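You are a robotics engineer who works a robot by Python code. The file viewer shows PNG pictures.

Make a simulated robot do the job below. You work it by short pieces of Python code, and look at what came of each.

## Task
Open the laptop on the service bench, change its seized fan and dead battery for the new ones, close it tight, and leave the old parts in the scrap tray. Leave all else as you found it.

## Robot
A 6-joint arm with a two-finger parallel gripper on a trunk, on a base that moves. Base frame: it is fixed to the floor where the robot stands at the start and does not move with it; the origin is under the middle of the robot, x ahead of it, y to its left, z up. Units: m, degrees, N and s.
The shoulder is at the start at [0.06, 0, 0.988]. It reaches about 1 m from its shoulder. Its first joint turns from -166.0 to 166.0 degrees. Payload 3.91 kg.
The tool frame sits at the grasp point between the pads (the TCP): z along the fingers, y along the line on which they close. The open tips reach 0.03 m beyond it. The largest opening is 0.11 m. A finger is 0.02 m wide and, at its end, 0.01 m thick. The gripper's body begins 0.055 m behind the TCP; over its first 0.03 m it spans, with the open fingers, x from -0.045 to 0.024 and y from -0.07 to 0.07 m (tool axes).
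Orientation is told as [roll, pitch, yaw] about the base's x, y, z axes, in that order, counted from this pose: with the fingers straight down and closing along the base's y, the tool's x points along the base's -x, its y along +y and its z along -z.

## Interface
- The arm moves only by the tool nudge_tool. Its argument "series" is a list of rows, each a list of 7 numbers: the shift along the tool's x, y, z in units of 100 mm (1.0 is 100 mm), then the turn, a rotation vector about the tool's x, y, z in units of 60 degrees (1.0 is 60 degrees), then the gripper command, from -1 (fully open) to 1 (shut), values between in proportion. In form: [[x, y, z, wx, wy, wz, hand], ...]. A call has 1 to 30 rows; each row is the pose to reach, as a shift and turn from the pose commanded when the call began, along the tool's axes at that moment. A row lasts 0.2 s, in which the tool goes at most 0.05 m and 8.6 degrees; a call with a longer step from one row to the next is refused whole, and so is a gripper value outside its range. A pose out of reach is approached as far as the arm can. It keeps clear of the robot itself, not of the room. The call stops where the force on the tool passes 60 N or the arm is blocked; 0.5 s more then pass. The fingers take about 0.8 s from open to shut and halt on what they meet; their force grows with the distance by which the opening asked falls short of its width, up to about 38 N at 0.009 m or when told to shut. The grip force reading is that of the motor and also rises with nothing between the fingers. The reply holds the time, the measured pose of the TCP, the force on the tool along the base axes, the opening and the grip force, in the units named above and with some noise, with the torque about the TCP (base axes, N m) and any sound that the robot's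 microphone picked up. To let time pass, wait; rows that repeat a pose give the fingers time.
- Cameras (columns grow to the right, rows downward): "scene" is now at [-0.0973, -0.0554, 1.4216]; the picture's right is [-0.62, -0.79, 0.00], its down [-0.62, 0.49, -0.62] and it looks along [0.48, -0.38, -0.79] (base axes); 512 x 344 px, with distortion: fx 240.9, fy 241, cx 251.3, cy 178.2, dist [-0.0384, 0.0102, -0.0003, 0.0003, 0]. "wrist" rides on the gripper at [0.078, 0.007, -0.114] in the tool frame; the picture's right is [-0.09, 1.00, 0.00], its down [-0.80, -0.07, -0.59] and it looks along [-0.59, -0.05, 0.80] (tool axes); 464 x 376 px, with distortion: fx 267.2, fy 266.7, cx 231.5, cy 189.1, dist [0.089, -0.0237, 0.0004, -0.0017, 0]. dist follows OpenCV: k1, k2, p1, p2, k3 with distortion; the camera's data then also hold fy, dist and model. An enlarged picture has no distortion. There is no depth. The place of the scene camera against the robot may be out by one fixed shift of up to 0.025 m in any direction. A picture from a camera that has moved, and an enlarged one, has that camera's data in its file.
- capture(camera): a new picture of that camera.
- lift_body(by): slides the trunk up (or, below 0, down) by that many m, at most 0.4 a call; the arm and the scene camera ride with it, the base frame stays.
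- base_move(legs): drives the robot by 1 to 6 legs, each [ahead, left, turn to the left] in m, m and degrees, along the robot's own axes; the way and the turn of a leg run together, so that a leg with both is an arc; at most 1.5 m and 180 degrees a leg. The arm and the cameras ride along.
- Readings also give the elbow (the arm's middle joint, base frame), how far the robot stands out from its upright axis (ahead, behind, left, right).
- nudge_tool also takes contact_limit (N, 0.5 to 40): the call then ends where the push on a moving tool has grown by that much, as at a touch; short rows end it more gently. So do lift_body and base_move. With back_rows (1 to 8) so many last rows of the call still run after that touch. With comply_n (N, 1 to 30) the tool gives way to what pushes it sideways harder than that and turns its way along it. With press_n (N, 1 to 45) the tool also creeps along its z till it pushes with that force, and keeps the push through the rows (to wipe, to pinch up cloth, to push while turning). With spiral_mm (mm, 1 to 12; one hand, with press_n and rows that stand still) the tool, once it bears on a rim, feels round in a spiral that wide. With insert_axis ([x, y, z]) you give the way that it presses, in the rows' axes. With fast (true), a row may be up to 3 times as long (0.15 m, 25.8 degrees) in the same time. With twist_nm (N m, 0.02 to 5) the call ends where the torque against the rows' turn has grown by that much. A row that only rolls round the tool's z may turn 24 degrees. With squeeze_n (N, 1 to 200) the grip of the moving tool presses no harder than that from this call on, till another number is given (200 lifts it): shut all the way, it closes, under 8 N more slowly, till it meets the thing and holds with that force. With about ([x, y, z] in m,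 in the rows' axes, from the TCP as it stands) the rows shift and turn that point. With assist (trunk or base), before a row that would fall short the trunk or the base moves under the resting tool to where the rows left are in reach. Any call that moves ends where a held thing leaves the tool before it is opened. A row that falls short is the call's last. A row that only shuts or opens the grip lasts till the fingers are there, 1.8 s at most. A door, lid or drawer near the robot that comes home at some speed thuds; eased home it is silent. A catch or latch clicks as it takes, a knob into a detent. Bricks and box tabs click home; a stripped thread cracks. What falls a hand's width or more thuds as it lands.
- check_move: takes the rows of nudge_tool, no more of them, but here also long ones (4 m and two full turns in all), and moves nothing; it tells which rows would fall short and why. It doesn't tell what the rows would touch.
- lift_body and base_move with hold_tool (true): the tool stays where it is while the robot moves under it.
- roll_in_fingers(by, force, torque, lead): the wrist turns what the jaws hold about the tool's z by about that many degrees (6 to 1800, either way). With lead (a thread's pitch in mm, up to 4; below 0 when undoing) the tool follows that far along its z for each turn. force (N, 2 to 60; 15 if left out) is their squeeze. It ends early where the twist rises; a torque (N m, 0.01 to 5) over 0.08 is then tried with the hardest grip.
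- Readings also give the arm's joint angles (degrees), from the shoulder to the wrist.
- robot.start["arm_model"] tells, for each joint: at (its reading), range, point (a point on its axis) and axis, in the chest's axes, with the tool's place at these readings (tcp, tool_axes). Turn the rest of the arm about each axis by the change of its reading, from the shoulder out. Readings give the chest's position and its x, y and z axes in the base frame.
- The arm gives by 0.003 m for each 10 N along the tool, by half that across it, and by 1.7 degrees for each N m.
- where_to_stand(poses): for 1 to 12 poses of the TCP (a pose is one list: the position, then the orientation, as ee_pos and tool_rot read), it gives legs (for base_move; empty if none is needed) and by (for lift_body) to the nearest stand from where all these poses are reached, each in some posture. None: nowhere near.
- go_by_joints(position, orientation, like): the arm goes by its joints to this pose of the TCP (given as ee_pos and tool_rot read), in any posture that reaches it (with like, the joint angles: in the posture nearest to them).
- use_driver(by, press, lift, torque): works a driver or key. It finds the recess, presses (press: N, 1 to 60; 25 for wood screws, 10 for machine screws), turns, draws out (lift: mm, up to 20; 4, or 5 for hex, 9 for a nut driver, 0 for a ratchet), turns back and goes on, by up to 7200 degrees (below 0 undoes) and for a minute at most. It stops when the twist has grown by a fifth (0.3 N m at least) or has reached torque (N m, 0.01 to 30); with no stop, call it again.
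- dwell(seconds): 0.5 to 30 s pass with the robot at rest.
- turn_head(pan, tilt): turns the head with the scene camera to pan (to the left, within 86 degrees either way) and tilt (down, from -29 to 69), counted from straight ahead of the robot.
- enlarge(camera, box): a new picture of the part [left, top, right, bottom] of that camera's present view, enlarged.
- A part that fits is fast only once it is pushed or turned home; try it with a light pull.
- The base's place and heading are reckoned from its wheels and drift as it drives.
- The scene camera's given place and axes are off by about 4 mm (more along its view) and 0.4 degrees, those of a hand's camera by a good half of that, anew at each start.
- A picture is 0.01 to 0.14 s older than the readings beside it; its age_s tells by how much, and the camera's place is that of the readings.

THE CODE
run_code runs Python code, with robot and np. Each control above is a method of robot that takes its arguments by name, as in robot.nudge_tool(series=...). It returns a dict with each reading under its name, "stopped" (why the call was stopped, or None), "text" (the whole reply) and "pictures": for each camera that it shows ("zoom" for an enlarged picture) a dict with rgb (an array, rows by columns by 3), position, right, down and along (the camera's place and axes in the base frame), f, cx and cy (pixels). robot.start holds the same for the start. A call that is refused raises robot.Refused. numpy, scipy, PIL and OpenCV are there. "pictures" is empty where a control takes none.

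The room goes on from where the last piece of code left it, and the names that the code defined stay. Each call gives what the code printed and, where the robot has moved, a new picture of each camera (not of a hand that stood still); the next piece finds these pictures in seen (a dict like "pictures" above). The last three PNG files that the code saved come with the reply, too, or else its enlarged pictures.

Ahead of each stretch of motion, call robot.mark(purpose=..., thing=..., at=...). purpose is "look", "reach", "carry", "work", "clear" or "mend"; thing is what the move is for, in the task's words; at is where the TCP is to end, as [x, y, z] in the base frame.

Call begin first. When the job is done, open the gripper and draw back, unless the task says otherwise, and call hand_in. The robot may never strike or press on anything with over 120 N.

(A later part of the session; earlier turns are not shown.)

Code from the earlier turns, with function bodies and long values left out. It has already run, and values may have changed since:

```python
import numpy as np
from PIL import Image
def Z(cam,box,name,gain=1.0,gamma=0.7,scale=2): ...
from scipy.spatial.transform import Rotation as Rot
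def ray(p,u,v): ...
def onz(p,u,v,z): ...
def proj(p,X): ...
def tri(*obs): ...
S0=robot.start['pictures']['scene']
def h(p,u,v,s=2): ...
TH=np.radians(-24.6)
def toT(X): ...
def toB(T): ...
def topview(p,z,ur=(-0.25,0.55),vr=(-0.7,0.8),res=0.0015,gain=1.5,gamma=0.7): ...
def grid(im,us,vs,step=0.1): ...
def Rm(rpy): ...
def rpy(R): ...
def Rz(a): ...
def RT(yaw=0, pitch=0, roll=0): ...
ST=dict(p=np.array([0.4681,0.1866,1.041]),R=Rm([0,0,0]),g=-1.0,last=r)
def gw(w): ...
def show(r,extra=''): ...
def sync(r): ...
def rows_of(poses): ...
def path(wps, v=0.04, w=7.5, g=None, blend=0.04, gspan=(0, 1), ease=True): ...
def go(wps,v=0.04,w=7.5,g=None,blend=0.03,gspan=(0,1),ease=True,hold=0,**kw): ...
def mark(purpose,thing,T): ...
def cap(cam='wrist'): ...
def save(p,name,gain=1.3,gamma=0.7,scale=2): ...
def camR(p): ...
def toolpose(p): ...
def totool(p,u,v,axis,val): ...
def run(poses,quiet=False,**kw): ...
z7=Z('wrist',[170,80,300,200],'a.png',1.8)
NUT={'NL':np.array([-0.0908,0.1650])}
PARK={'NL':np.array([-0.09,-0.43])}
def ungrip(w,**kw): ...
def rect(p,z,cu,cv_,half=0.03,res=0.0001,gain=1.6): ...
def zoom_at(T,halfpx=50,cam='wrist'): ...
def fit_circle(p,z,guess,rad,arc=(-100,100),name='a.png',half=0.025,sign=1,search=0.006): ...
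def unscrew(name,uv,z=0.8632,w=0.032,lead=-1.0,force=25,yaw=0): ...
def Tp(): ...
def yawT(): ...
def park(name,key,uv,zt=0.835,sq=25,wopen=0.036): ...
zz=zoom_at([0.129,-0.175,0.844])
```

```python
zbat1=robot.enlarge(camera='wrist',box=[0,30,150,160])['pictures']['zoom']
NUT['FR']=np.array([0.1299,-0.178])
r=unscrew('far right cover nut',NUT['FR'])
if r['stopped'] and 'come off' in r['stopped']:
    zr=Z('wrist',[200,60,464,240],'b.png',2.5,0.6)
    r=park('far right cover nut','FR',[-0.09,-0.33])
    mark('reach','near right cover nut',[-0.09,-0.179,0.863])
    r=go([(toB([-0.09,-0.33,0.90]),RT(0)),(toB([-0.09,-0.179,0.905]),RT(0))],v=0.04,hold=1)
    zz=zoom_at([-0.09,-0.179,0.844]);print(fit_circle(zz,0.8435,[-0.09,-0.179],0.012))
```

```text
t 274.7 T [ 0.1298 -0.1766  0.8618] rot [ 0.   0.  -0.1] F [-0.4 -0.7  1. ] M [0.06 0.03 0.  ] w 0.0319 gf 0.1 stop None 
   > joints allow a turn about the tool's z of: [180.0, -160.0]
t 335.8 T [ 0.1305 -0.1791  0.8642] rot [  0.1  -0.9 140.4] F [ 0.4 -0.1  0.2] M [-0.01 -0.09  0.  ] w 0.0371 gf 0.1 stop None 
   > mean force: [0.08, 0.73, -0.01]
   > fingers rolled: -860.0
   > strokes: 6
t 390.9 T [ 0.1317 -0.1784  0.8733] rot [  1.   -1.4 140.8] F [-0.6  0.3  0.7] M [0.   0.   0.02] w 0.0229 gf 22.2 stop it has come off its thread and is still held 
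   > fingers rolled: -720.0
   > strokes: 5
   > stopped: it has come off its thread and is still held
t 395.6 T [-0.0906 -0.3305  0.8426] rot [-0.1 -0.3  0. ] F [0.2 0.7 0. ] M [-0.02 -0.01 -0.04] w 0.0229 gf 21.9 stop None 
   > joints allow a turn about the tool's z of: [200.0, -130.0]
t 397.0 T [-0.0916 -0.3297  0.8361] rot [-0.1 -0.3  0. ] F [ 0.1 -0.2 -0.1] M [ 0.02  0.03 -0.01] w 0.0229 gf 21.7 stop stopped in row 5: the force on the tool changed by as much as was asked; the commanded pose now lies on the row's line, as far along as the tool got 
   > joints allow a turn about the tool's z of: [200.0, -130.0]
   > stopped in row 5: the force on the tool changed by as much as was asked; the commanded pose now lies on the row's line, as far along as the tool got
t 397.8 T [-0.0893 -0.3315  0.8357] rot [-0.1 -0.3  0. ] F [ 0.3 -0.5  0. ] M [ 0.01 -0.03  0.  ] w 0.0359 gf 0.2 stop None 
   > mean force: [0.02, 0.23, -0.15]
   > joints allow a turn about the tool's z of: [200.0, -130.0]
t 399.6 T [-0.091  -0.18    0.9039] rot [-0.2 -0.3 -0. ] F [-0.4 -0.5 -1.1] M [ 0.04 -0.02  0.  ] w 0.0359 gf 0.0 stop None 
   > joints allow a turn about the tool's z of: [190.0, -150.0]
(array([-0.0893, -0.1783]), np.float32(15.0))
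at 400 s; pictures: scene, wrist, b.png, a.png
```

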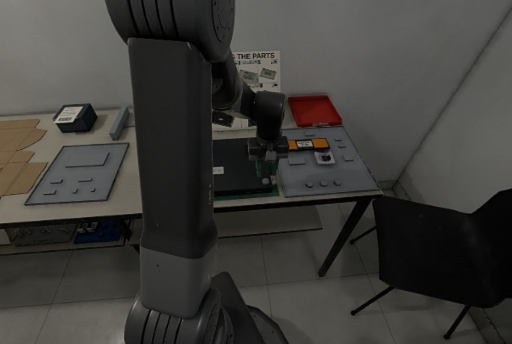

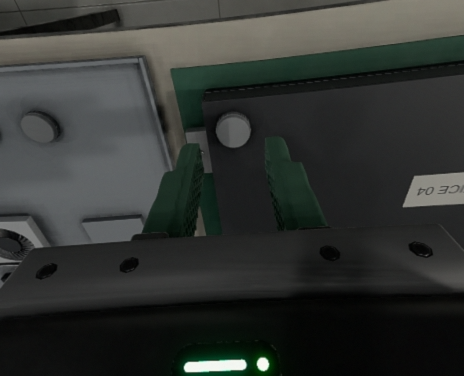

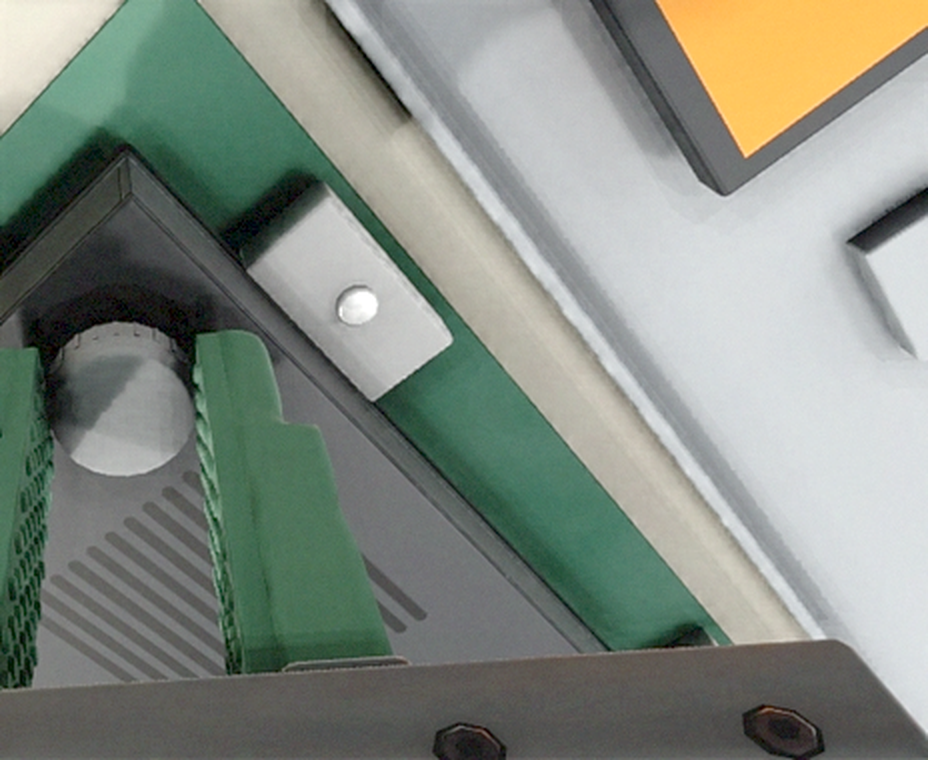

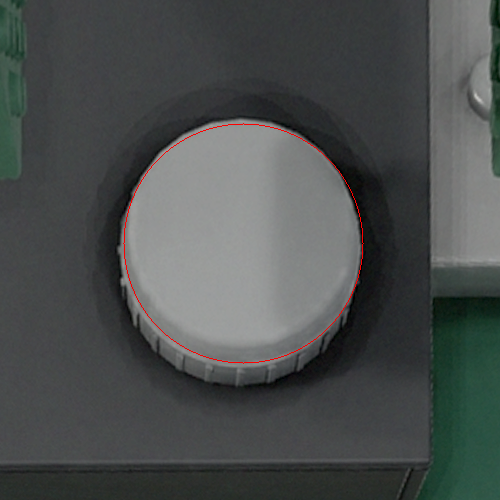

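```python
NUT['NR']=np.array([-0.0892,-0.1787])
r=unscrew('near right cover nut',NUT['NR'])
if r['stopped'] and 'come off' in r['stopped']:
    r=park('near right cover nut','NR',[-0.09,-0.28])
```

```text
t 402.1 T [-0.0895 -0.1779  0.863 ] rot [ 0.2 -0.1 -0. ] F [-0.5  0.2  0.1] M [-0.01  0.   -0.01] w 0.0321 gf 0.1 stop stopped in row 5: the force on the tool changed by as much as was asked; the commanded pose now lies on the row's line, as far along as the tool got 
   > joints allow a turn about the tool's z of: [190.0, -150.0]
   > stopped in row 5: the force on the tool changed by as much as was asked; the commanded pose now lies on the row's line, as far along as the tool got
at 402 s; pictures: scene, wrist
```

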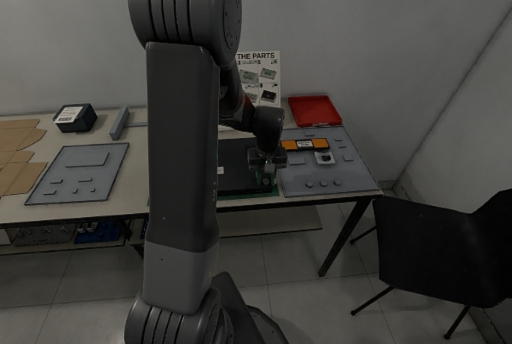

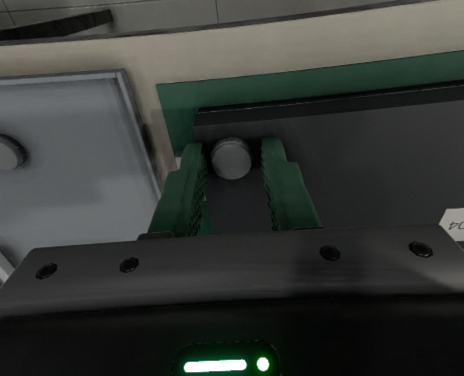

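```python
zz=zoom_at([-0.09,-0.179,0.844]);c,_=fit_circle(zz,0.8435,[-0.09,-0.179],0.012,name=None);print(c,toT(toolpose(zz)[0]))
NUT['NR']=c+np.array([0.0003,-0.0006])
r=unscrew('near right cover nut',NUT['NR'],z=0.864)
if r['stopped'] and 'come off' in r['stopped']:
    r=park('near right cover nut','NR',[-0.09,-0.28])
```

```text
[-0.0884 -0.1778] [-0.0882 -0.1772  0.8628]
t 402.7 T [-0.0885 -0.1797  0.8634] rot [ 0.2 -0.2 -0. ] F [ 0.7 -1.3 -0.3] M [ 0.04 -0.04  0.02] w 0.0321 gf 0.1 stop None 
   > joints allow a turn about the tool's z of: [190.0, -150.0]
t 476.3 T [-0.0895 -0.1794  0.8664] rot [  0.   -0.9 129.8] F [0.  0.4 0.4] M [-0.01 -0.02 -0.02] w 0.036 gf 0.1 stop None 
   > mean force: [0.2, 0.28, -0.05]
   > fingers rolled: -1030.0
   > strokes: 7
t 517.4 T [-0.0887 -0.1797  0.8722] rot [ -0.1  -0.6 129.4] F [-0.   0.5  0. ] M [-0.01 -0.04 -0.01] w 0.0229 gf 22.0 stop it has come off its thread and is still held 
   > fingers rolled: -540.0
   > strokes: 4
   > stopped: it has come off its thread and is still held
t 521.5 T [-0.0873 -0.281   0.8442] rot [ 0.3 -0.2 -0.1] F [ 0.6 -0.6 -0.5] M [ 0.   -0.01  0.  ] w 0.0229 gf 22.2 stop None 
   > joints allow a turn about the tool's z of: [200.0, -140.0]
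t 522.9 T [-0.0909 -0.2795  0.8353] rot [ 0.3 -0.2 -0. ] F [ 0.  -0.5 -0.8] M [-0.    0.01 -0.01] w 0.0229 gf 22.0 stop stopped in row 4: the force on the tool changed by as much as was asked; the commanded pose now lies on the row's line, as far along as the tool got 
   > joints allow a turn about the tool's z of: [200.0, -140.0]
   > stopped in row 4: the force on the tool changed by as much as was asked; the commanded pose now lies on the row's line, as far along as the tool got
t 523.7 T [-0.091  -0.2799  0.8356] rot [ 0.3 -0.1 -0. ] F [-0.6  0.5  0.4] M [ 0.01  0.   -0.01] w 0.0361 gf 0.1 stop None 
   > mean force: [-0.02, -0.13, -0.27]
   > joints allow a turn about the tool's z of: [200.0, -140.0]
at 524 s; pictures: scene, wrist, 115_zoom.png
```

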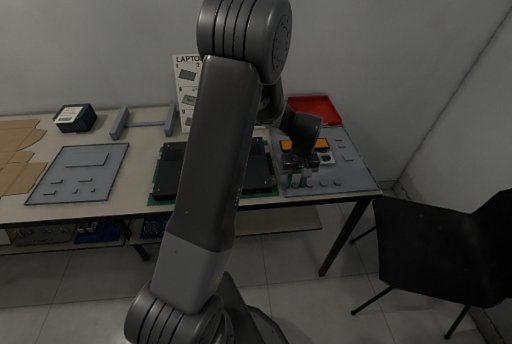

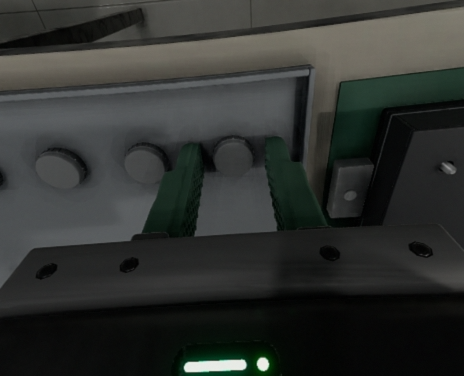

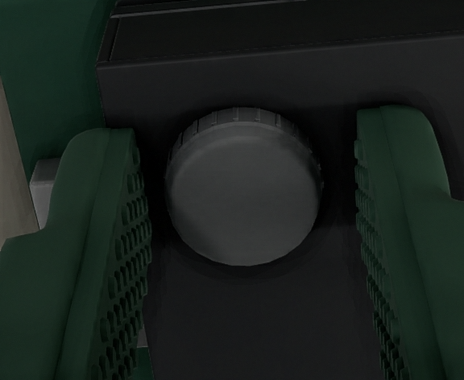

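```python
zc1=Z('wrist',[340,75,464,200],'a.png',3.0,0.6)
zc2=Z('wrist',[410,140,464,190],'b.png',2.5,0.6)
zc3=Z('wrist',[360,90,430,150],'c.png',4,0.6)
```

```text
at 524 s; pictures: a.png, b.png, c.png
```

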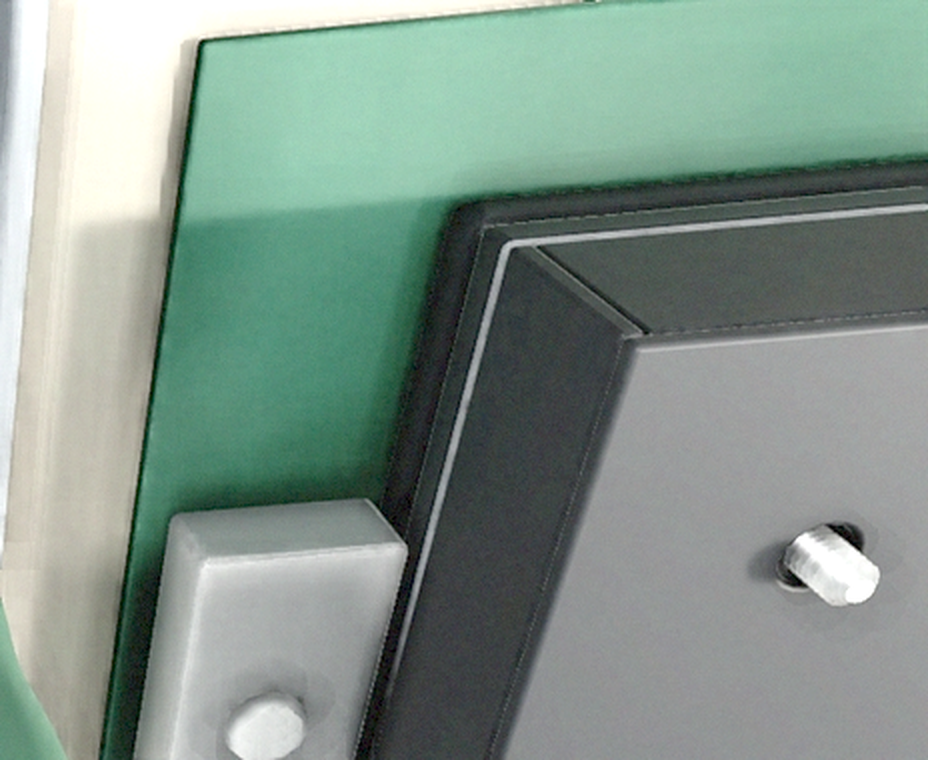

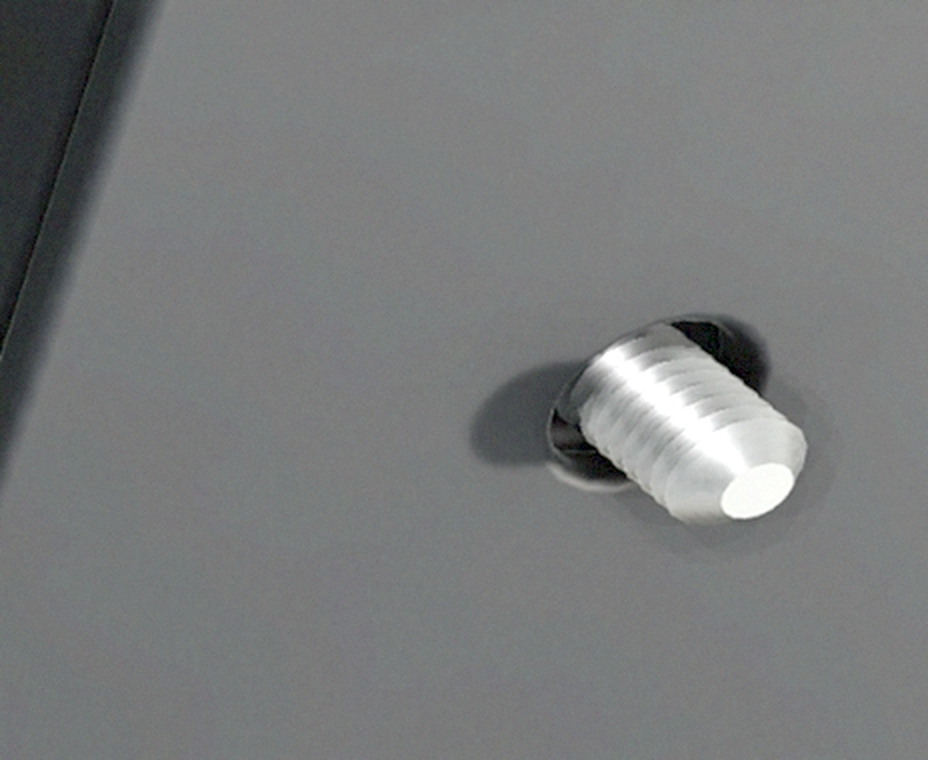

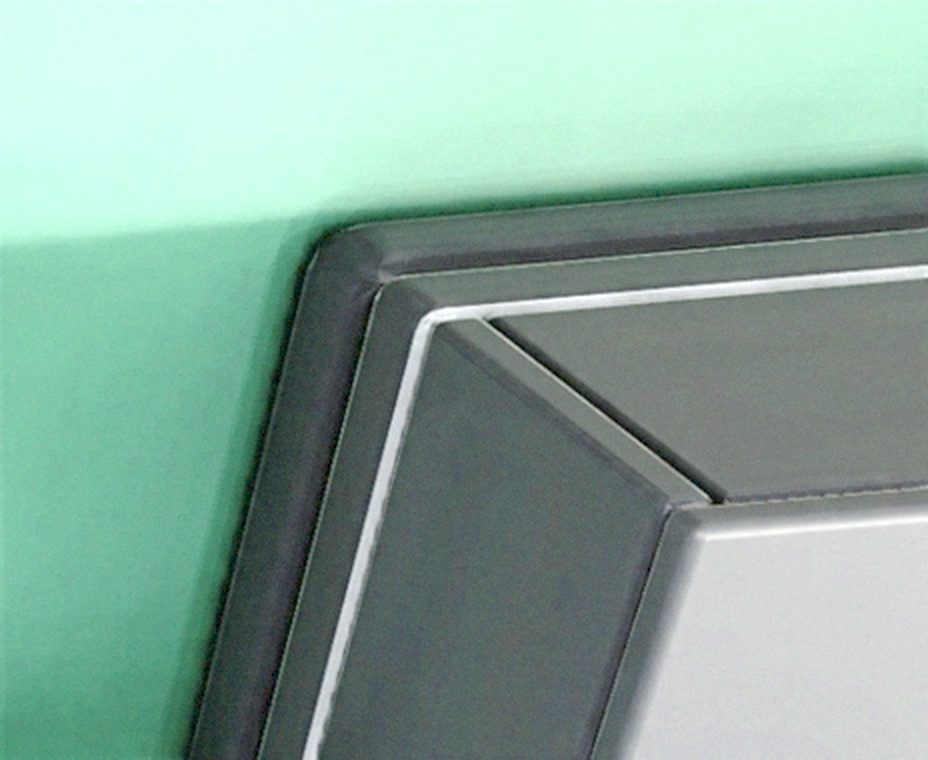

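```python
cn=onz(*h(zc3,700,540),0.8355);print(toT(cn))
def zline(p,u,v,X):
    o,d=ray(p,u,v);t=((X[:2]-o[:2])@d[:2])/(d[:2]@d[:2]);return toT(o+t*d)
for n,uv in dict(platebot=(668,510),skirtbot=(437,322),chtop=(428,312),chbot=(383,280),lidbot=(325,235)).items(): print(n,zline(*h(zc3,*uv),cn))
hc=onz(*h(zc2,658,402),0.8355);print('hole',toT(hc),np.linalg.norm(onz(*h(zc2,575,480),0.8355)-onz(*h(zc2,742,325),0.8355)))
print('stud tip',zline(*h(zc2,757,491),hc),'cone base',zline(*h(zc2,735,468),hc))
Wn=cap();save(Wn,'a.png',1.5)
# finger outline, seen in z7 (opening 0.0229): points on the +x side face
for uv in [(585,368),(622,364),(665,362),(705,385),(735,518),(795,528),(815,600),(850,715),(872,758)]:
    print(uv,totool(*h(z7,*uv),0,0.0103),totool(*h(z7,*uv),0,0.006))
for uv in [(100,30),(300,17),(380,10)]: print('table edge',toT(onz(Wn,*uv,0.804)))
```

```text
[-0.1075 -0.1971  0.8355]
platebot [-0.1076 -0.197   0.8332]
skirtbot [-0.1076 -0.1969  0.8156]
chtop [-0.1077 -0.1969  0.8147]
chbot [-0.1076 -0.197   0.811 ]
lidbot [-0.1076 -0.197   0.8057]
hole [-0.0879 -0.177   0.8355] 0.006349509731048309
stud tip [-0.0878 -0.1771  0.8405] cone base [-0.0879 -0.177   0.8393]
(585, 368) [0.0103 0.013  0.0254] [0.006  0.0134 0.0342]
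(622, 364) [0.0103 0.0162 0.0256] [0.006  0.0169 0.0344]
(665, 362) [0.0103 0.02   0.0253] [0.006  0.0209 0.0341]
(705, 385) [0.0103 0.0229 0.0203] [0.006  0.0239 0.0288]
(735, 518) [ 0.0103  0.0224 -0.0018] [0.006  0.0234 0.0053]
(795, 528) [ 0.0103  0.0266 -0.0038] [0.006  0.0279 0.0031]
(815, 600) [ 0.0103  0.0264 -0.0135] [ 0.006   0.0276 -0.0072]
(850, 715) [ 0.0103  0.0263 -0.0267] [ 0.006   0.0275 -0.0212]
(872, 758) [ 0.0103  0.0268 -0.0311] [ 0.006   0.0281 -0.0259]
table edge [-0.1551 -0.3331  0.804 ]
table edge [-0.1527 -0.2433  0.804 ]
table edge [-0.1514 -0.2091  0.804 ]
at 524 s; pictures: a.png
```

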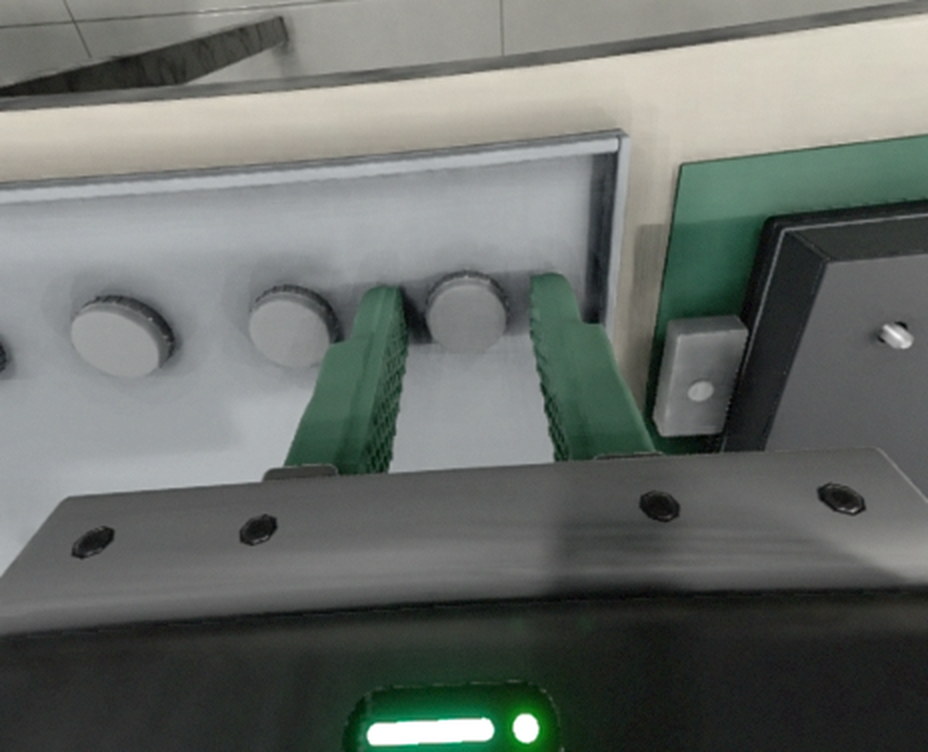

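```python
from scipy.optimize import least_squares
AM=robot.start['arm_model'];A_at=np.array(AM['at']);A_ax=np.array(AM['axis']);A_pt=np.array(AM['point']);A_rg=np.array(AM['range'])
def fk(q):
    R=np.eye(3);t=np.zeros(3);pts=[]
    for i in range(7):
        pts.append(R@A_pt[i]+t)
        if i==2: continue
        Ri=Rot.from_rotvec(A_ax[i]/np.linalg.norm(A_ax[i])*np.radians(q[i]-A_at[i])).as_matrix()
        t=t+R@(A_pt[i]-Ri@A_pt[i]);R=R@Ri
    return R@np.array(AM['tcp'])+t,R@np.array(AM['tool_axes']).T,np.array(pts)
r=ST['last'];q=np.array(r['joint angles']);p,R,_=fk(q);print(q,p+np.array(r['chest position']),r['ee_pos'],rpy(R),r['tool_rot'])
idx=[0,1,3,4,5,6]
def ik(T,R,stand,q0):
    # stand: (U,V,heading in table frame,chest z)
    c=toB([stand[0],stand[1],stand[3]]);Rc=Rz(stand[2]+np.degrees(TH))
    pt=Rc.T@(toB(T)-c);Rt=Rc.T@R
    def f(x):
        q=np.zeros(7);q[idx]=x;p,Rr,_=fk(q);return np.r_[(p-pt)*10,Rot.from_matrix(Rr@Rt.T).as_rotvec()]
    s=least_squares(f,np.clip(np.array(q0,float)[idx],A_rg[idx,0]+.1,A_rg[idx,1]-.1),bounds=(A_rg[idx,0],A_rg[idx,1]))
    q=np.zeros(7);q[idx]=s.x;pts=np.array([toT(Rc@x+c) for x in fk(q)[2]])
    return q,np.abs(s.fun).max(),pts
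def RH(pitch=0,yaw=0,roll=0,side=1):  # horizontal tool along +U, pitch>0 points up; side=1: camera on the left, y up
    B=np.array([[0,0,1],[side,0,0],[0,side,0]],float)
    return Rz(np.degrees(TH)+yaw)@Rot.from_euler('y',-pitch,degrees=True).as_matrix()@Rot.from_euler('x',roll,degrees=True).as_matrix()@B
print(toT([*r['robot x, y, heading'][:2],0]))
for stand in [(-0.49,-0.25,24.6,0.988),(-0.49,-0.25,24.6,0.85),(-0.50,-0.22,24.6,0.80),(-0.556,0.003,24.6,0.80),(-0.70,0.003,24.6,0.90)]:
    print(stand)
    for n,T,R,q0 in [('pre',[-0.16,-0.007,0.826],RH(),[-40,30,0,130,60,-80,0]),('up',[-0.135,-0.007,0.865],RH(10),[-40,30,0,130,60,-80,0]),('lift',[-0.115,-0.007,0.90],RH(0),[-40,30,0,130,60,-80,0]),('park',[-0.195,0.415,0.825],RH(),[-60,50,0,80,70,-80,0]),('scrap',[0.32,-0.45,0.84],RT(90),[30,70,0,30,0,70,0]),('fanL',[0.09,0.13,0.845],RT(0),q),('nut',[-0.09,-0.28,0.835],RT(0),q)]:
        qq,e,pts=ik(T,R,stand,q0);print('  ',n,qq.round(0),round(e,4),'elbow',pts[3].round(2),'wrist',pts[5].round(2))
```

```text
[ 54.3  46.4   0.   85.8   0.4  47.8 -30. ] [ 0.3044 -0.4539  0.8377] [0.3058, -0.452, 0.8356] [  0.3053  -0.17   -24.5668] [0.3, -0.1, -24.6]
[-0.5607  0.0036  0.    ]
(-0.49, -0.25, 24.6, 0.988)
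   pre [-51.  73.   0. 116.  76. -92.  98.] 0.0 elbow [-0.34  0.16  1.16] wrist [-0.37 -0.01  0.83]
   up [ -46.   71.    0.  115.   72. -102.   96.] 0.0 elbow [-0.31  0.14  1.17] wrist [-0.34 -0.01  0.83]
   lift [-43.  57.   0. 119.  68. -89.  86.] 0.0 elbow [-0.31  0.08  1.27] wrist [-0.32 -0.01  0.9 ]
   park [-62.  78.   0.  46.  88. -88.  35.] 0.0 elbow [-0.41  0.18  1.12] wrist [-0.4   0.41  0.82]
   scrap [  36.   85.    0.    2.   -0.   93. -102.] 0.0 elbow [-0.02 -0.31  1.08] wrist [ 0.32 -0.45  1.05]
   fanL [-15.  58.   0.  60.  -0.  62.  40.] 0.0 elbow [-0.18 -0.01  1.26] wrist [0.09 0.13 1.05]
   nut [ 23.  34.   0. 115.  -0.  32.   2.] 0.0 elbow [-0.24 -0.22  1.37] wrist [-0.09 -0.28  1.04]
(-0.49, -0.25, 24.6, 0.85)
   pre [-51.  42.   0. 124.  76. -87.  76.] 0.0 elbow [-0.37  0.02  1.2 ] wrist [-0.37 -0.01  0.83]
   up [-47.  41.   0. 123.  69. -95.  75.] 0.0 elbow [-0.36  0.01  1.21] wrist [-0.34 -0.01  0.83]
   lift [-42.  25.   0. 121.  71. -77.  58.] 0.0 elbow [-0.38 -0.1   1.26] wrist [-0.32 -0.01  0.9 ]
   park [-62.  64.   0.  51.  89. -87.  25.] 0.0 elbow [-0.42  0.14  1.08] wrist [-0.4   0.41  0.82]
   scrap [  36.   75.    0.    2.   -1.   98. -102.] 0.0638 elbow [-0.04 -0.31  1.01] wrist [ 0.3  -0.44  1.04]
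   fanL [-15.  49.   0.  53.  -0.  78.  40.] 0.0 elbow [-0.21 -0.04  1.17] wrist [0.09 0.13 1.05]
   nut [ 23.  16.   0. 107.  -0.  57.   2.] 0.0 elbow [-0.37 -0.22  1.28] wrist [-0.09 -0.28  1.04]
(-0.5, -0.22, 24.6, 0.8)
   pre [-47.  29.   0. 128.  73. -83.  68.] 0.0 elbow [-0.4  -0.04  1.2 ] wrist [-0.37 -0.01  0.83]
   up [-43.  29.   0. 126.  65. -90.  67.] 0.0 elbow [-0.38 -0.05  1.2 ] wrist [-0.34 -0.01  0.83]
   lift [-37.  13.   0. 122.  70. -70.  48.] 0.0 elbow [-0.42 -0.16  1.23] wrist [-0.32 -0.01  0.9 ]
   park [-61.  57.   0.  58.  88. -86.  24.] 0.0 elbow [-0.42  0.14  1.08] wrist [-0.4   0.41  0.82]
   scrap [  38.   72.    0.    2.   -1.   94. -104.] 0.1528 elbow [-0.06 -0.29  0.98] wrist [ 0.27 -0.43  1.04]
   fanL [-13.  45.   0.  51.  -0.  84.  37.] 0.0 elbow [-0.23 -0.03  1.14] wrist [0.09 0.13 1.05]
   nut [ 28.  13.   0. 100.  -0.  66.  -3.] 0.0 elbow [-0.4  -0.2   1.23] wrist [-0.09 -0.28  1.04]
(-0.556, 0.003, 24.6, 0.8)
   pre [ 12.  34.   0. 147.  13. -92.  90.] 0.0 elbow [-0.31  0.07  1.18] wrist [-0.37 -0.01  0.83]
   up [ 14.  31.   0. 143.  10. -94.  89.] 0.0 elbow [-0.32  0.06  1.19] wrist [-0.34 -0.01  0.83]
   lift [ 15.  10.   0. 136.  12. -56.  83.] 0.0 elbow [-0.48  0.03  1.23] wrist [-0.32 -0.01  0.9 ]
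   park [-52.  39.   0.  97.  80. -81.  47.] 0.0 elbow [-0.45  0.26  1.16] wrist [-0.4   0.41  0.82]
   scrap [  50.   76.    0.    2.   -4.   59. -114.] 0.614 elbow [-0.13 -0.15  0.95] wrist [ 0.16 -0.36  0.98]
   fanL [ 9. 42.  0. 57. -0. 81. 16.] 0.0 elbow [-0.26  0.1   1.15] wrist [0.09 0.13 1.05]
   nut [ 54.  31.   0.  76.  -0.  73. -29.] 0.0 elbow [-0.34 -0.06  1.19] wrist [-0.09 -0.28  1.04]
(-0.7, 0.003, 24.6, 0.9)
   pre [ 18.  55.   0. 124.   6. -89.  90.] 0.0 elbow [-0.32  0.06  1.19] wrist [-0.37 -0.01  0.83]
   up [ 19.  54.   0. 119.   6. -93.  89.] 0.0 elbow [-0.33  0.06  1.19] wrist [-0.34 -0.01  0.83]
   lift [ 19.  41.   0. 118.   6. -69.  88.] 0.0 elbow [-0.4   0.05  1.26] wrist [-0.32 -0.01  0.9 ]
   park [-36.  57.   0.  87.  66. -73.  57.] 0.0 elbow [-0.48  0.32  1.18] wrist [-0.4   0.41  0.82]
   scrap [  46.   88.    0.    2.  -10.   29. -105.] 0.8517 elbow [-0.25 -0.13  0.97] wrist [ 0.06 -0.32  0.93]
   fanL [12. 68.  0. 23. -0. 89. 13.] 0.0 elbow [-0.27  0.11  1.11] wrist [0.09 0.13 1.05]
   nut [ 48.  52.   0.  57.  -0.  71. -23.] 0.0 elbow [-0.36 -0.09  1.2 ] wrist [-0.09 -0.28  1.04]
at 524 s; pictures: none, as the robot has not moved
```

```python
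stand=(-0.46,-0.29,-25,0.988)
for n,T,R,q0 in [('view',[-0.17,-0.01,0.99],RT(0,-25),[-60,40,0,110,20,20,-30]),('pre',[-0.16,-0.007,0.826],RH(),[-90,60,0,110,60,-80,80]),('up',[-0.135,-0.007,0.865],RH(10),[-90,60,0,110,60,-80,80]),('lift',[-0.115,-0.007,0.90],RH(0),[-90,60,0,110,60,-80,80]),('park',[-0.195,0.415,0.825],RH(),[-100,70,0,50,70,-80,30]),('scrap',[0.35,-0.45,0.84],RT(90),[-10,70,0,30,0,70,0]),('fanL',[0.09,0.13,0.845],RT(0),[-60,50,0,60,0,60,40]),('FL',[0.13,0.165,0.863],RT(0),[-60,50,0,60,0,60,40]),('nut',[-0.09,-0.28,0.835],RT(0),[-30,30,0,110,0,30,0])]:
    qq,e,pts=ik(T,R,stand,q0);print('  ',n,qq.round(0),round(e,4),'elbow',pts[3].round(2),'wrist',pts[5].round(2))
print(Rz(-np.degrees(TH))@RT(0,-25))
mark('clear','near right cover nut',[-0.17,-0.01,0.99])
r=go([(toB([-0.09,-0.28,0.90]),RT(0)),(toB([-0.17,-0.01,0.99]),RT(0,-25))],v=0.04,hold=1)
V1=cap();save(V1,'a.png',1.5)
```

```text
view [-98.  16.   0. 114. -33.  48.  95.] 0.0 elbow [-0.39 -0.25  1.42] wrist [-0.26 -0.01  1.18]
   pre [-109.   68.    0.  105.   84.  -89.   83.] 0.0 elbow [-0.36  0.06  1.2 ] wrist [-0.37 -0.01  0.83]
   up [-105.   67.    0.  105.   78.  -98.   82.] 0.0 elbow [-0.34  0.05  1.2 ] wrist [-0.34 -0.01  0.83]
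   lift [-102.   55.    0.  108.   77.  -86.   73.] 0.0 elbow [-0.33 -0.    1.28] wrist [-0.32 -0.01  0.9 ]
   park [-115.   88.    0.   21.   90.  -90.   19.] 0.0 elbow [-0.4   0.11  1.05] wrist [-0.4   0.41  0.82]
   scrap [-20.  78.   0.  16.  -0.  85. -95.] 0.0 elbow [ 0.   -0.35  1.12] wrist [ 0.35 -0.45  1.05]
   fanL [-73.  61.   0.  52.   0.  67.  47.] 0.0 elbow [-0.17 -0.06  1.24] wrist [0.09 0.13 1.05]
   FL [-72.  68.   0.  36.   0.  77.  47.] 0.0 elbow [-0.15 -0.04  1.2 ] wrist [0.13 0.16 1.07]
   nut [-43.  32.   0. 120.   0.  29.  18.] 0.0 elbow [-0.23 -0.26  1.38] wrist [-0.09 -0.28  1.04]
[[-0.9063  0.      0.4226]
 [ 0.      1.      0.    ]
 [-0.4226  0.     -0.9063]]
t 527.0 T [-0.1696 -0.0092  0.9911] rot [  0.4 -25.2  -0.2] F [ 0.5 -0.3 -0.1] M [0.   0.   0.01] w 0.0361 gf 0.0 stop None 
   > joints allow a turn about the tool's z of: [160.0, -180.0]
at 527 s; pictures: scene, wrist, a.png
```

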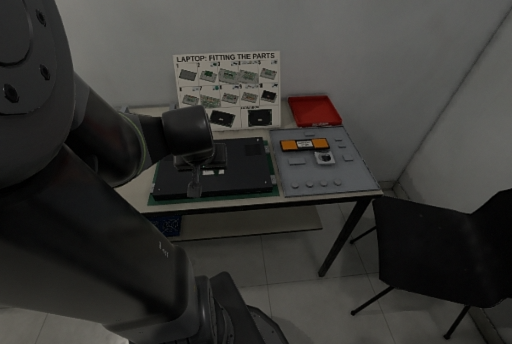

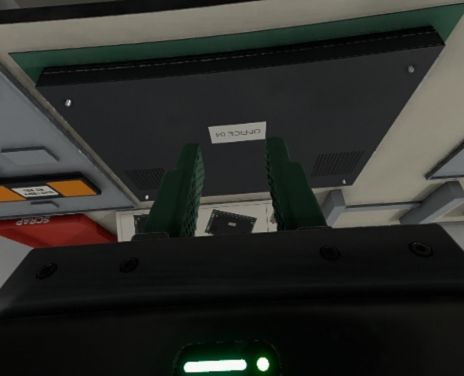

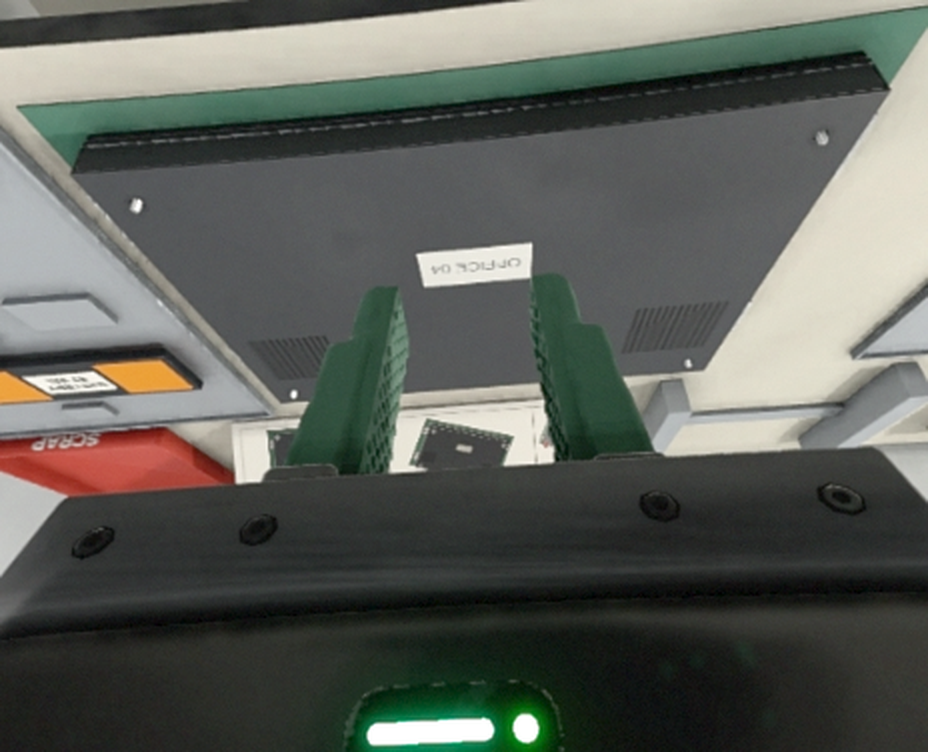

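```python
for n,uv in dict(chairleg1=(335,277),chairleg2=(417,287),chairleg3=(328,212),tableleg=(303,246),othertable=(386,322)).items(): print(n,toT(onz(S0,*uv,0)))
for n,uv in dict(seatL=(345,170),seatN=(357,243),seatN2=(455,254)).items(): print(n,toT(onz(S0,*uv,0.45)))
def ez(box,cam='wrist'): return robot.enlarge(camera=cam,box=list(box))['pictures']['zoom']
REFBOX=[(0,40,110,130),(360,0,464,90),(110,160,190,225),(300,140,380,205),(190,105,280,160)]
REF1=[ez(b) for b in REFBOX]
def mosaic(ims,name,cols=2,gain=1.6,gamma=0.7):
    ims=[(np.clip(p['rgb']/255*gain,0,1)**gamma*255).astype('uint8') if isinstance(p,dict) else p for p in ims]
    H=max(i.shape[0] for i in ims);W=max(i.shape[1] for i in ims);rows=(len(ims)+cols-1)//cols
    out=np.zeros((rows*H,cols*W,3),'uint8')
    for k,i in enumerate(ims): out[k//cols*H:k//cols*H+i.shape[0],k%cols*W:k%cols*W+i.shape[1]]=i
    Image.fromarray(out).save(name)
CORN=dict(NR=(-0.109,-0.198),NL=(-0.110,0.184),FR=(0.149,-0.197),FL=(0.148,0.185))
mosaic([grid(*rect(p,0.8355,*CORN[k],half=0.04,res=0.0002),step=0.01) for p,k in zip(REF1,['NR','NL','FR','FL'])],'a.png')
```

```text
chairleg1 [-0.3516 -0.6455 -0.    ]
chairleg2 [-0.5159 -1.073   0.    ]
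chairleg3 [ 0.0532 -0.7849  0.    ]
tableleg [-0.133  -0.5334  0.    ]
othertable [-0.6259 -0.8058  0.    ]
seatL [ 0.0532 -0.7595  0.45  ]
seatN [-0.3307 -0.6214  0.45  ]
seatN2 [-0.4761 -1.0017  0.45  ]
at 527 s; pictures: a.png
```

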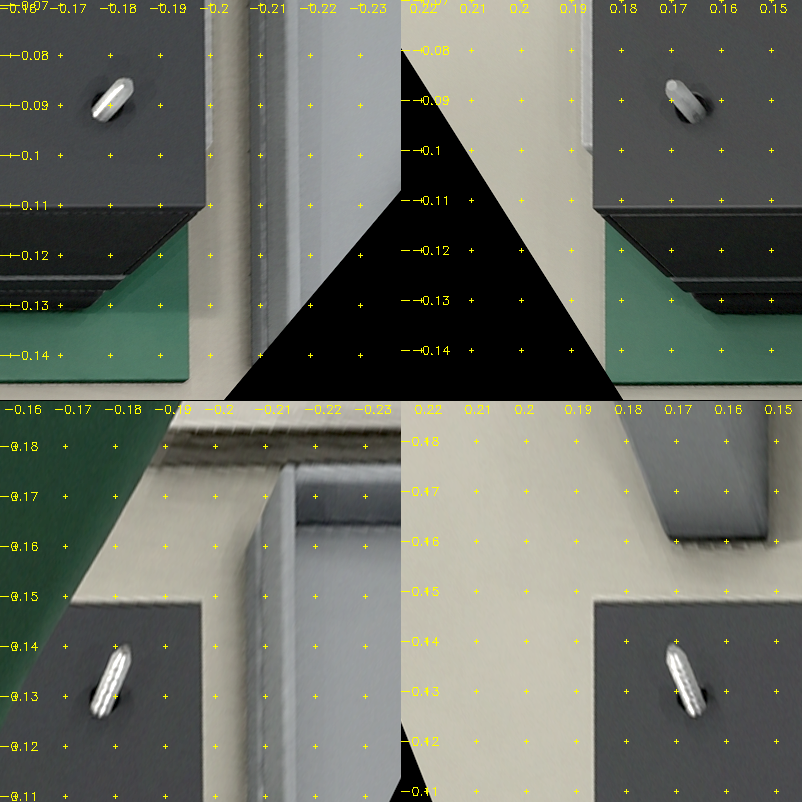

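```python
def leg_to(U,V,H):
    x,y,hd=ST['last']['robot x, y, heading'];tg=toB([U,V,0]);d=Rz(-hd)@(tg-np.array([x,y,0]));th=(H+np.degrees(TH)-hd+180)%360-180
    tw=Rz(-th/2)@d/np.sinc(np.radians(th)/2/np.pi);return [float(tw[0]),float(tw[1]),float(th)]
lg=leg_to(-0.46,-0.26,-25);print(lg)
mark('reach','laptop cover',[-0.17,-0.01,0.99])
r=robot.base_move(legs=[lg],hold_tool=True);show(r);print(r['text']);sync(r)
r=robot.turn_head(pan=50,tilt=48);show(r);ST['last']=r
print(toT([*r['robot x, y, heading'][:2],0]),r['robot x, y, heading'][2]-np.degrees(TH))
REF2=[ez(b) for b in REFBOX]
mosaic([grid(*rect(p,0.8355,*CORN[k],half=0.04,res=0.0002),step=0.01) for p,k in zip(REF2,['NR','NL','FR','FL'])],'a.png')
```

```text
[0.10535651421710468, -0.27136030863985705, -49.400000000000006]
t 534.4 T [-0.1743 -0.0098  0.9907] rot [ -0.  -24.9  -0.3] F [ 0.3 -0.9 -0.8] M [ 0.01 -0.02  0.01] w 0.0361 gf 0.1 stop None 
time_s: 534.4
ee_pos: [0.3425, -0.1717, 0.9907]
tool_rot: [0.0, -24.9, -24.9]
contact_force: [-0.1, -0.9, -0.8]
ft_torque: [0.0, -0.02, 0.01]
grip_width: 0.0361
gripper_force: 0.1
joint angles: [-97.3, 11.9, 0.0, 117.9, -33.1, 47.4, 94.8]
elbow: [0.0449, -0.2984, 1.4209]
trunk travel left (down, up): [-0.403, 0.137]
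robot x, y, heading: [-0.0236, -0.2823, -49.7]
stands out: [0.28, 0.28, 0.399, 0.28]
chest position: [-0.0207, -0.2805, 0.988]
chest axes: [[0.6493, -0.7605, 0.0005], [0.7605, 0.6493, -0.0009], [0.0003, 0.0009, 1.0]]
head pan, tilt: [-29.9, 47.9]
t 536.3 T [-0.1744 -0.0097  0.9907] rot [ -0.  -24.9  -0.3] F [ 0.3 -0.4  1. ] M [-0.02  0.01  0.01] w 0.0361 gf 0.0 stop None 
[-0.4612 -0.2627  0.    ] -25.1
at 536 s; pictures: scene, wrist, a.png
```

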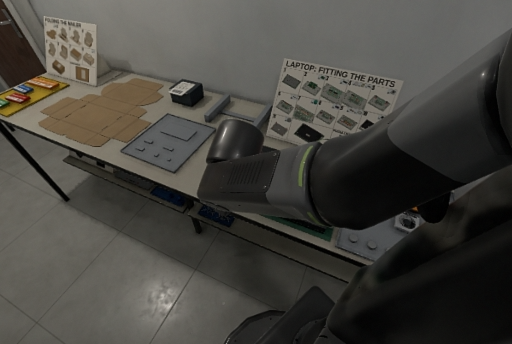

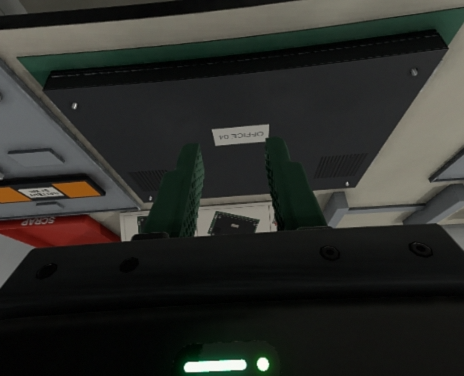

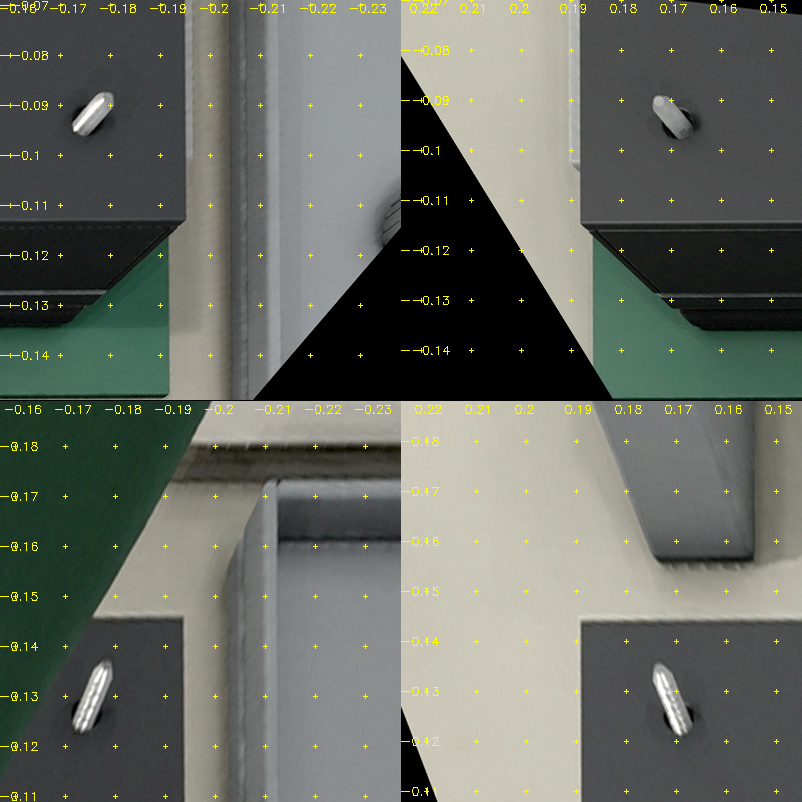

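```python
O=toB([-0.003,0.003,0]);TH+=np.radians(0.08)
def standnow():
    r=ST['last'];c=toT(r['chest position']);return (c[0],c[1],r['robot x, y, heading'][2]-np.degrees(TH),c[2])
def simpath(ps,every=3):
    q=np.array(ST['last']['joint angles']);st=standnow()
    for k,(p,R,g) in enumerate(ps):
        q,e,pts=ik(toT(p),R,st,q)
        if k%every==0 or k==len(ps)-1 or e>1e-3: print(k,toT(p).round(3),q.round(0),round(e,4),'elb',pts[3].round(2),'wr',pts[5].round(2))
def RC(pitch,yaw=0,roll=0): return RH(pitch,yaw,roll,side=-1)
print(Rz(-np.degrees(TH))@RC(0), Tp())
ps=path([(toB([-0.175,-0.006,0.90]),RC(-12)),(toB([-0.16,-0.006,0.83]),RC(-6))],v=0.03,w=7)
simpath(ps)
print(robot.check_move(series=rows_of(ps))['text'])
```

```text
[[ 0.  0.  1.]
 [-1.  0. -0.]
 [ 0. -1.  0.]] [-0.1713 -0.0125  0.9907]
0 [-0.171 -0.012  0.988] [-98.  13.   0. 118. -35.  48.  95.] 0.0 elb [-0.39 -0.24  1.42] wr [-0.26 -0.01  1.17]
3 [-0.172 -0.011  0.971] [-102.   18.    0.  121.  -48.   52.   95.] 0.0 elb [-0.38 -0.2   1.41] wr [-0.29  0.02  1.14]
6 [-0.173 -0.01   0.953] [-106.   25.    0.  124.  -61.   57.   96.] 0.0 elb [-0.38 -0.15  1.4 ] wr [-0.32  0.03  1.09]
9 [-0.174 -0.009  0.935] [-108.   33.    0.  128.  -74.   62.   96.] 0.0 elb [-0.38 -0.1   1.38] wr [-0.35  0.03  1.04]
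12 [-0.174 -0.007  0.917] [-109.   41.    0.  131.  -87.   70.   96.] 0.0 elb [-0.38 -0.04  1.34] wr [-0.36  0.02  0.99]
15 [-0.172 -0.006  0.887] [-107.   53.    0.  134. -100.   80.   97.] 0.0 elb [-0.36  0.02  1.29] wr [-0.37 -0.01  0.93]
18 [-0.16  -0.006  0.83 ] [-105.   67.    0.  130. -102.   87.  107.] 0.0 elb [-0.33  0.08  1.2 ] wr [-0.36 -0.01  0.85]
every row is in reach
at 536 s; pictures: scene, wrist
```

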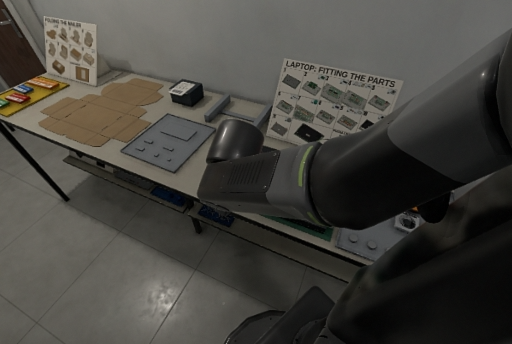

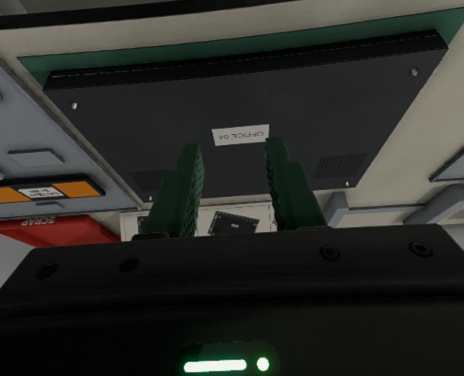

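```python
mark('reach','laptop cover',[-0.136,-0.006,0.8283])
r=go([(toB([-0.175,-0.006,0.90]),RC(-12)),(toB([-0.156,-0.006,0.8285]),RC(-6))],v=0.03,w=7,g=gw(0.003),hold=1)
def upright(p,name,gain=1.8,gamma=0.65,scale=2):
    a=(np.clip(p['rgb']/255*gain,0,1)**gamma*255).astype('uint8')
    im=Image.fromarray(np.ascontiguousarray(np.rot90(a,-1)));im.resize((im.width*scale,im.height*scale),Image.LANCZOS).save(name)
zp=ez([170,70,300,200]);upright(zp,'a.png')
zs=zoom_at([-0.12,-0.006,0.83],30,'scene');save(zs,'b.png',2.0)
```

```text
t 541.8 T [-0.1548 -0.0051  0.8301] rot [-84.1   0.1  89.9] F [-1.2  1.1 -0.7] M [0.01 0.   0.02] w 0.0029 gf 0.0 stop None 
   > joints allow a turn about the tool's z of: [60.0, -270.0]
at 542 s; pictures: scene, wrist, a.png, b.png
```

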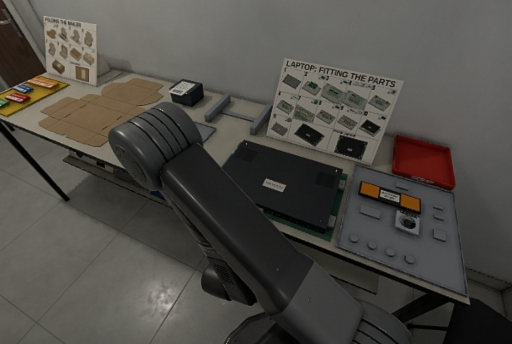

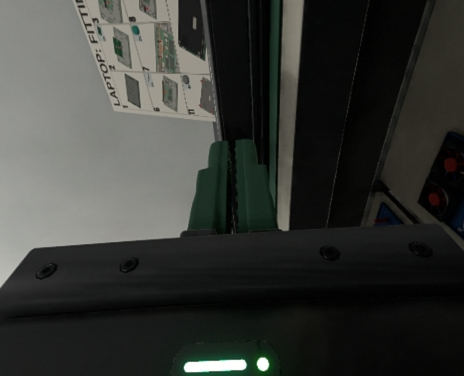

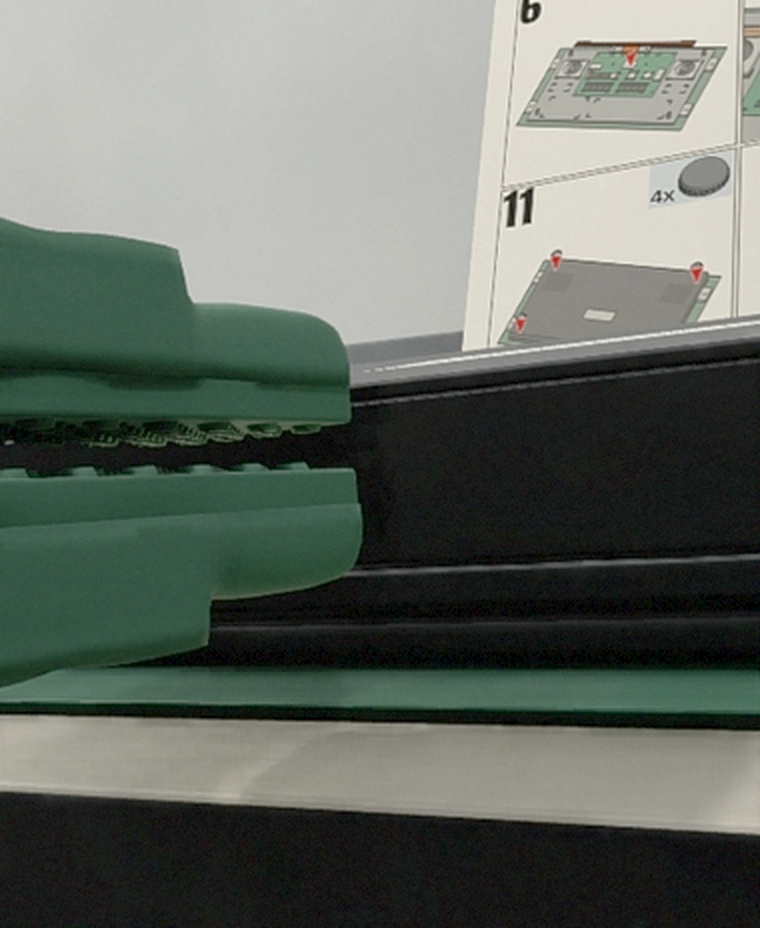

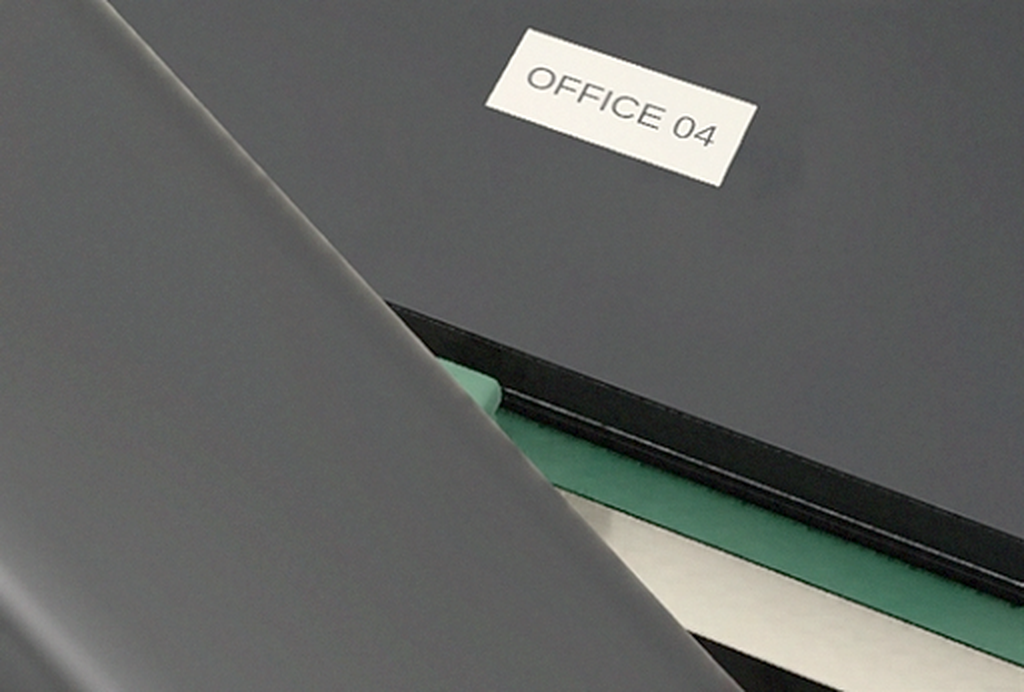

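```python
def show(r,extra=''):
    F=np.array(r.get('mean force',r['contact_force']));Ft=Rz(-np.degrees(TH))@F;Mt=Rz(-np.degrees(TH))@np.array(r['ft_torque'])
    R=Rz(-np.degrees(TH))@Rm(r['tool_rot'])
    if R[2,2]<-0.6: o='rot %s'%rpy(R).round(1)
    else: o='pitch %.1f yaw %.1f roll %.1f'%(np.degrees(np.arcsin(R[2,2])),np.degrees(np.arctan2(R[1,2],R[0,2])),np.degrees(np.arcsin(R[2,0])))
    print('t',r['time_s'],'T',toT(r['ee_pos']),o,'Fm' if 'mean force' in r else 'F',Ft.round(1),'M',Mt.round(2),'w',r['grip_width'],'gf',r['gripper_force'],extra)
    known=('time_s','ee_pos','tool_rot','contact_force','ft_torque','grip_width','gripper_force','joint angles','elbow','trunk travel','robot x','stands out','chest ','head pan','mean force','joints allow')
    for l in r['text'].split('\n'):
        if l.strip() and not l.startswith(known): print('   >',l[:150])
r=go([(toB([-0.144,-0.006,0.8268]),RC(-6))],v=0.006,ease=False)
r=go([(toB([-0.128,-0.006,0.8268]),RC(-6))],v=0.002,ease=False,contact_limit=4)
print(Tp())
zp=ez([185,100,285,190]);upright(zp,'a.png')
```

```text
t 542.9 T [-0.144  -0.0066  0.8276] pitch -5.9 yaw 0.3 roll 0.0 F [0.3 0.1 0. ] M [-0.03  0.05  0.01] w 0.0029 gf 0.0 
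t 544.3 T [-0.1381 -0.0051  0.8289] pitch -5.9 yaw 0.3 roll 0.0 F [-1.1  0.6  0.7] M [ 0.   -0.01  0.04] w 0.0029 gf 0.0 
   > stopped in row 5: the force on the tool changed by as much as was asked; the commanded pose now lies on the row's line, as far along as the tool got
[-0.1381 -0.006   0.8268]
at 544 s; pictures: scene, wrist, a.png
```

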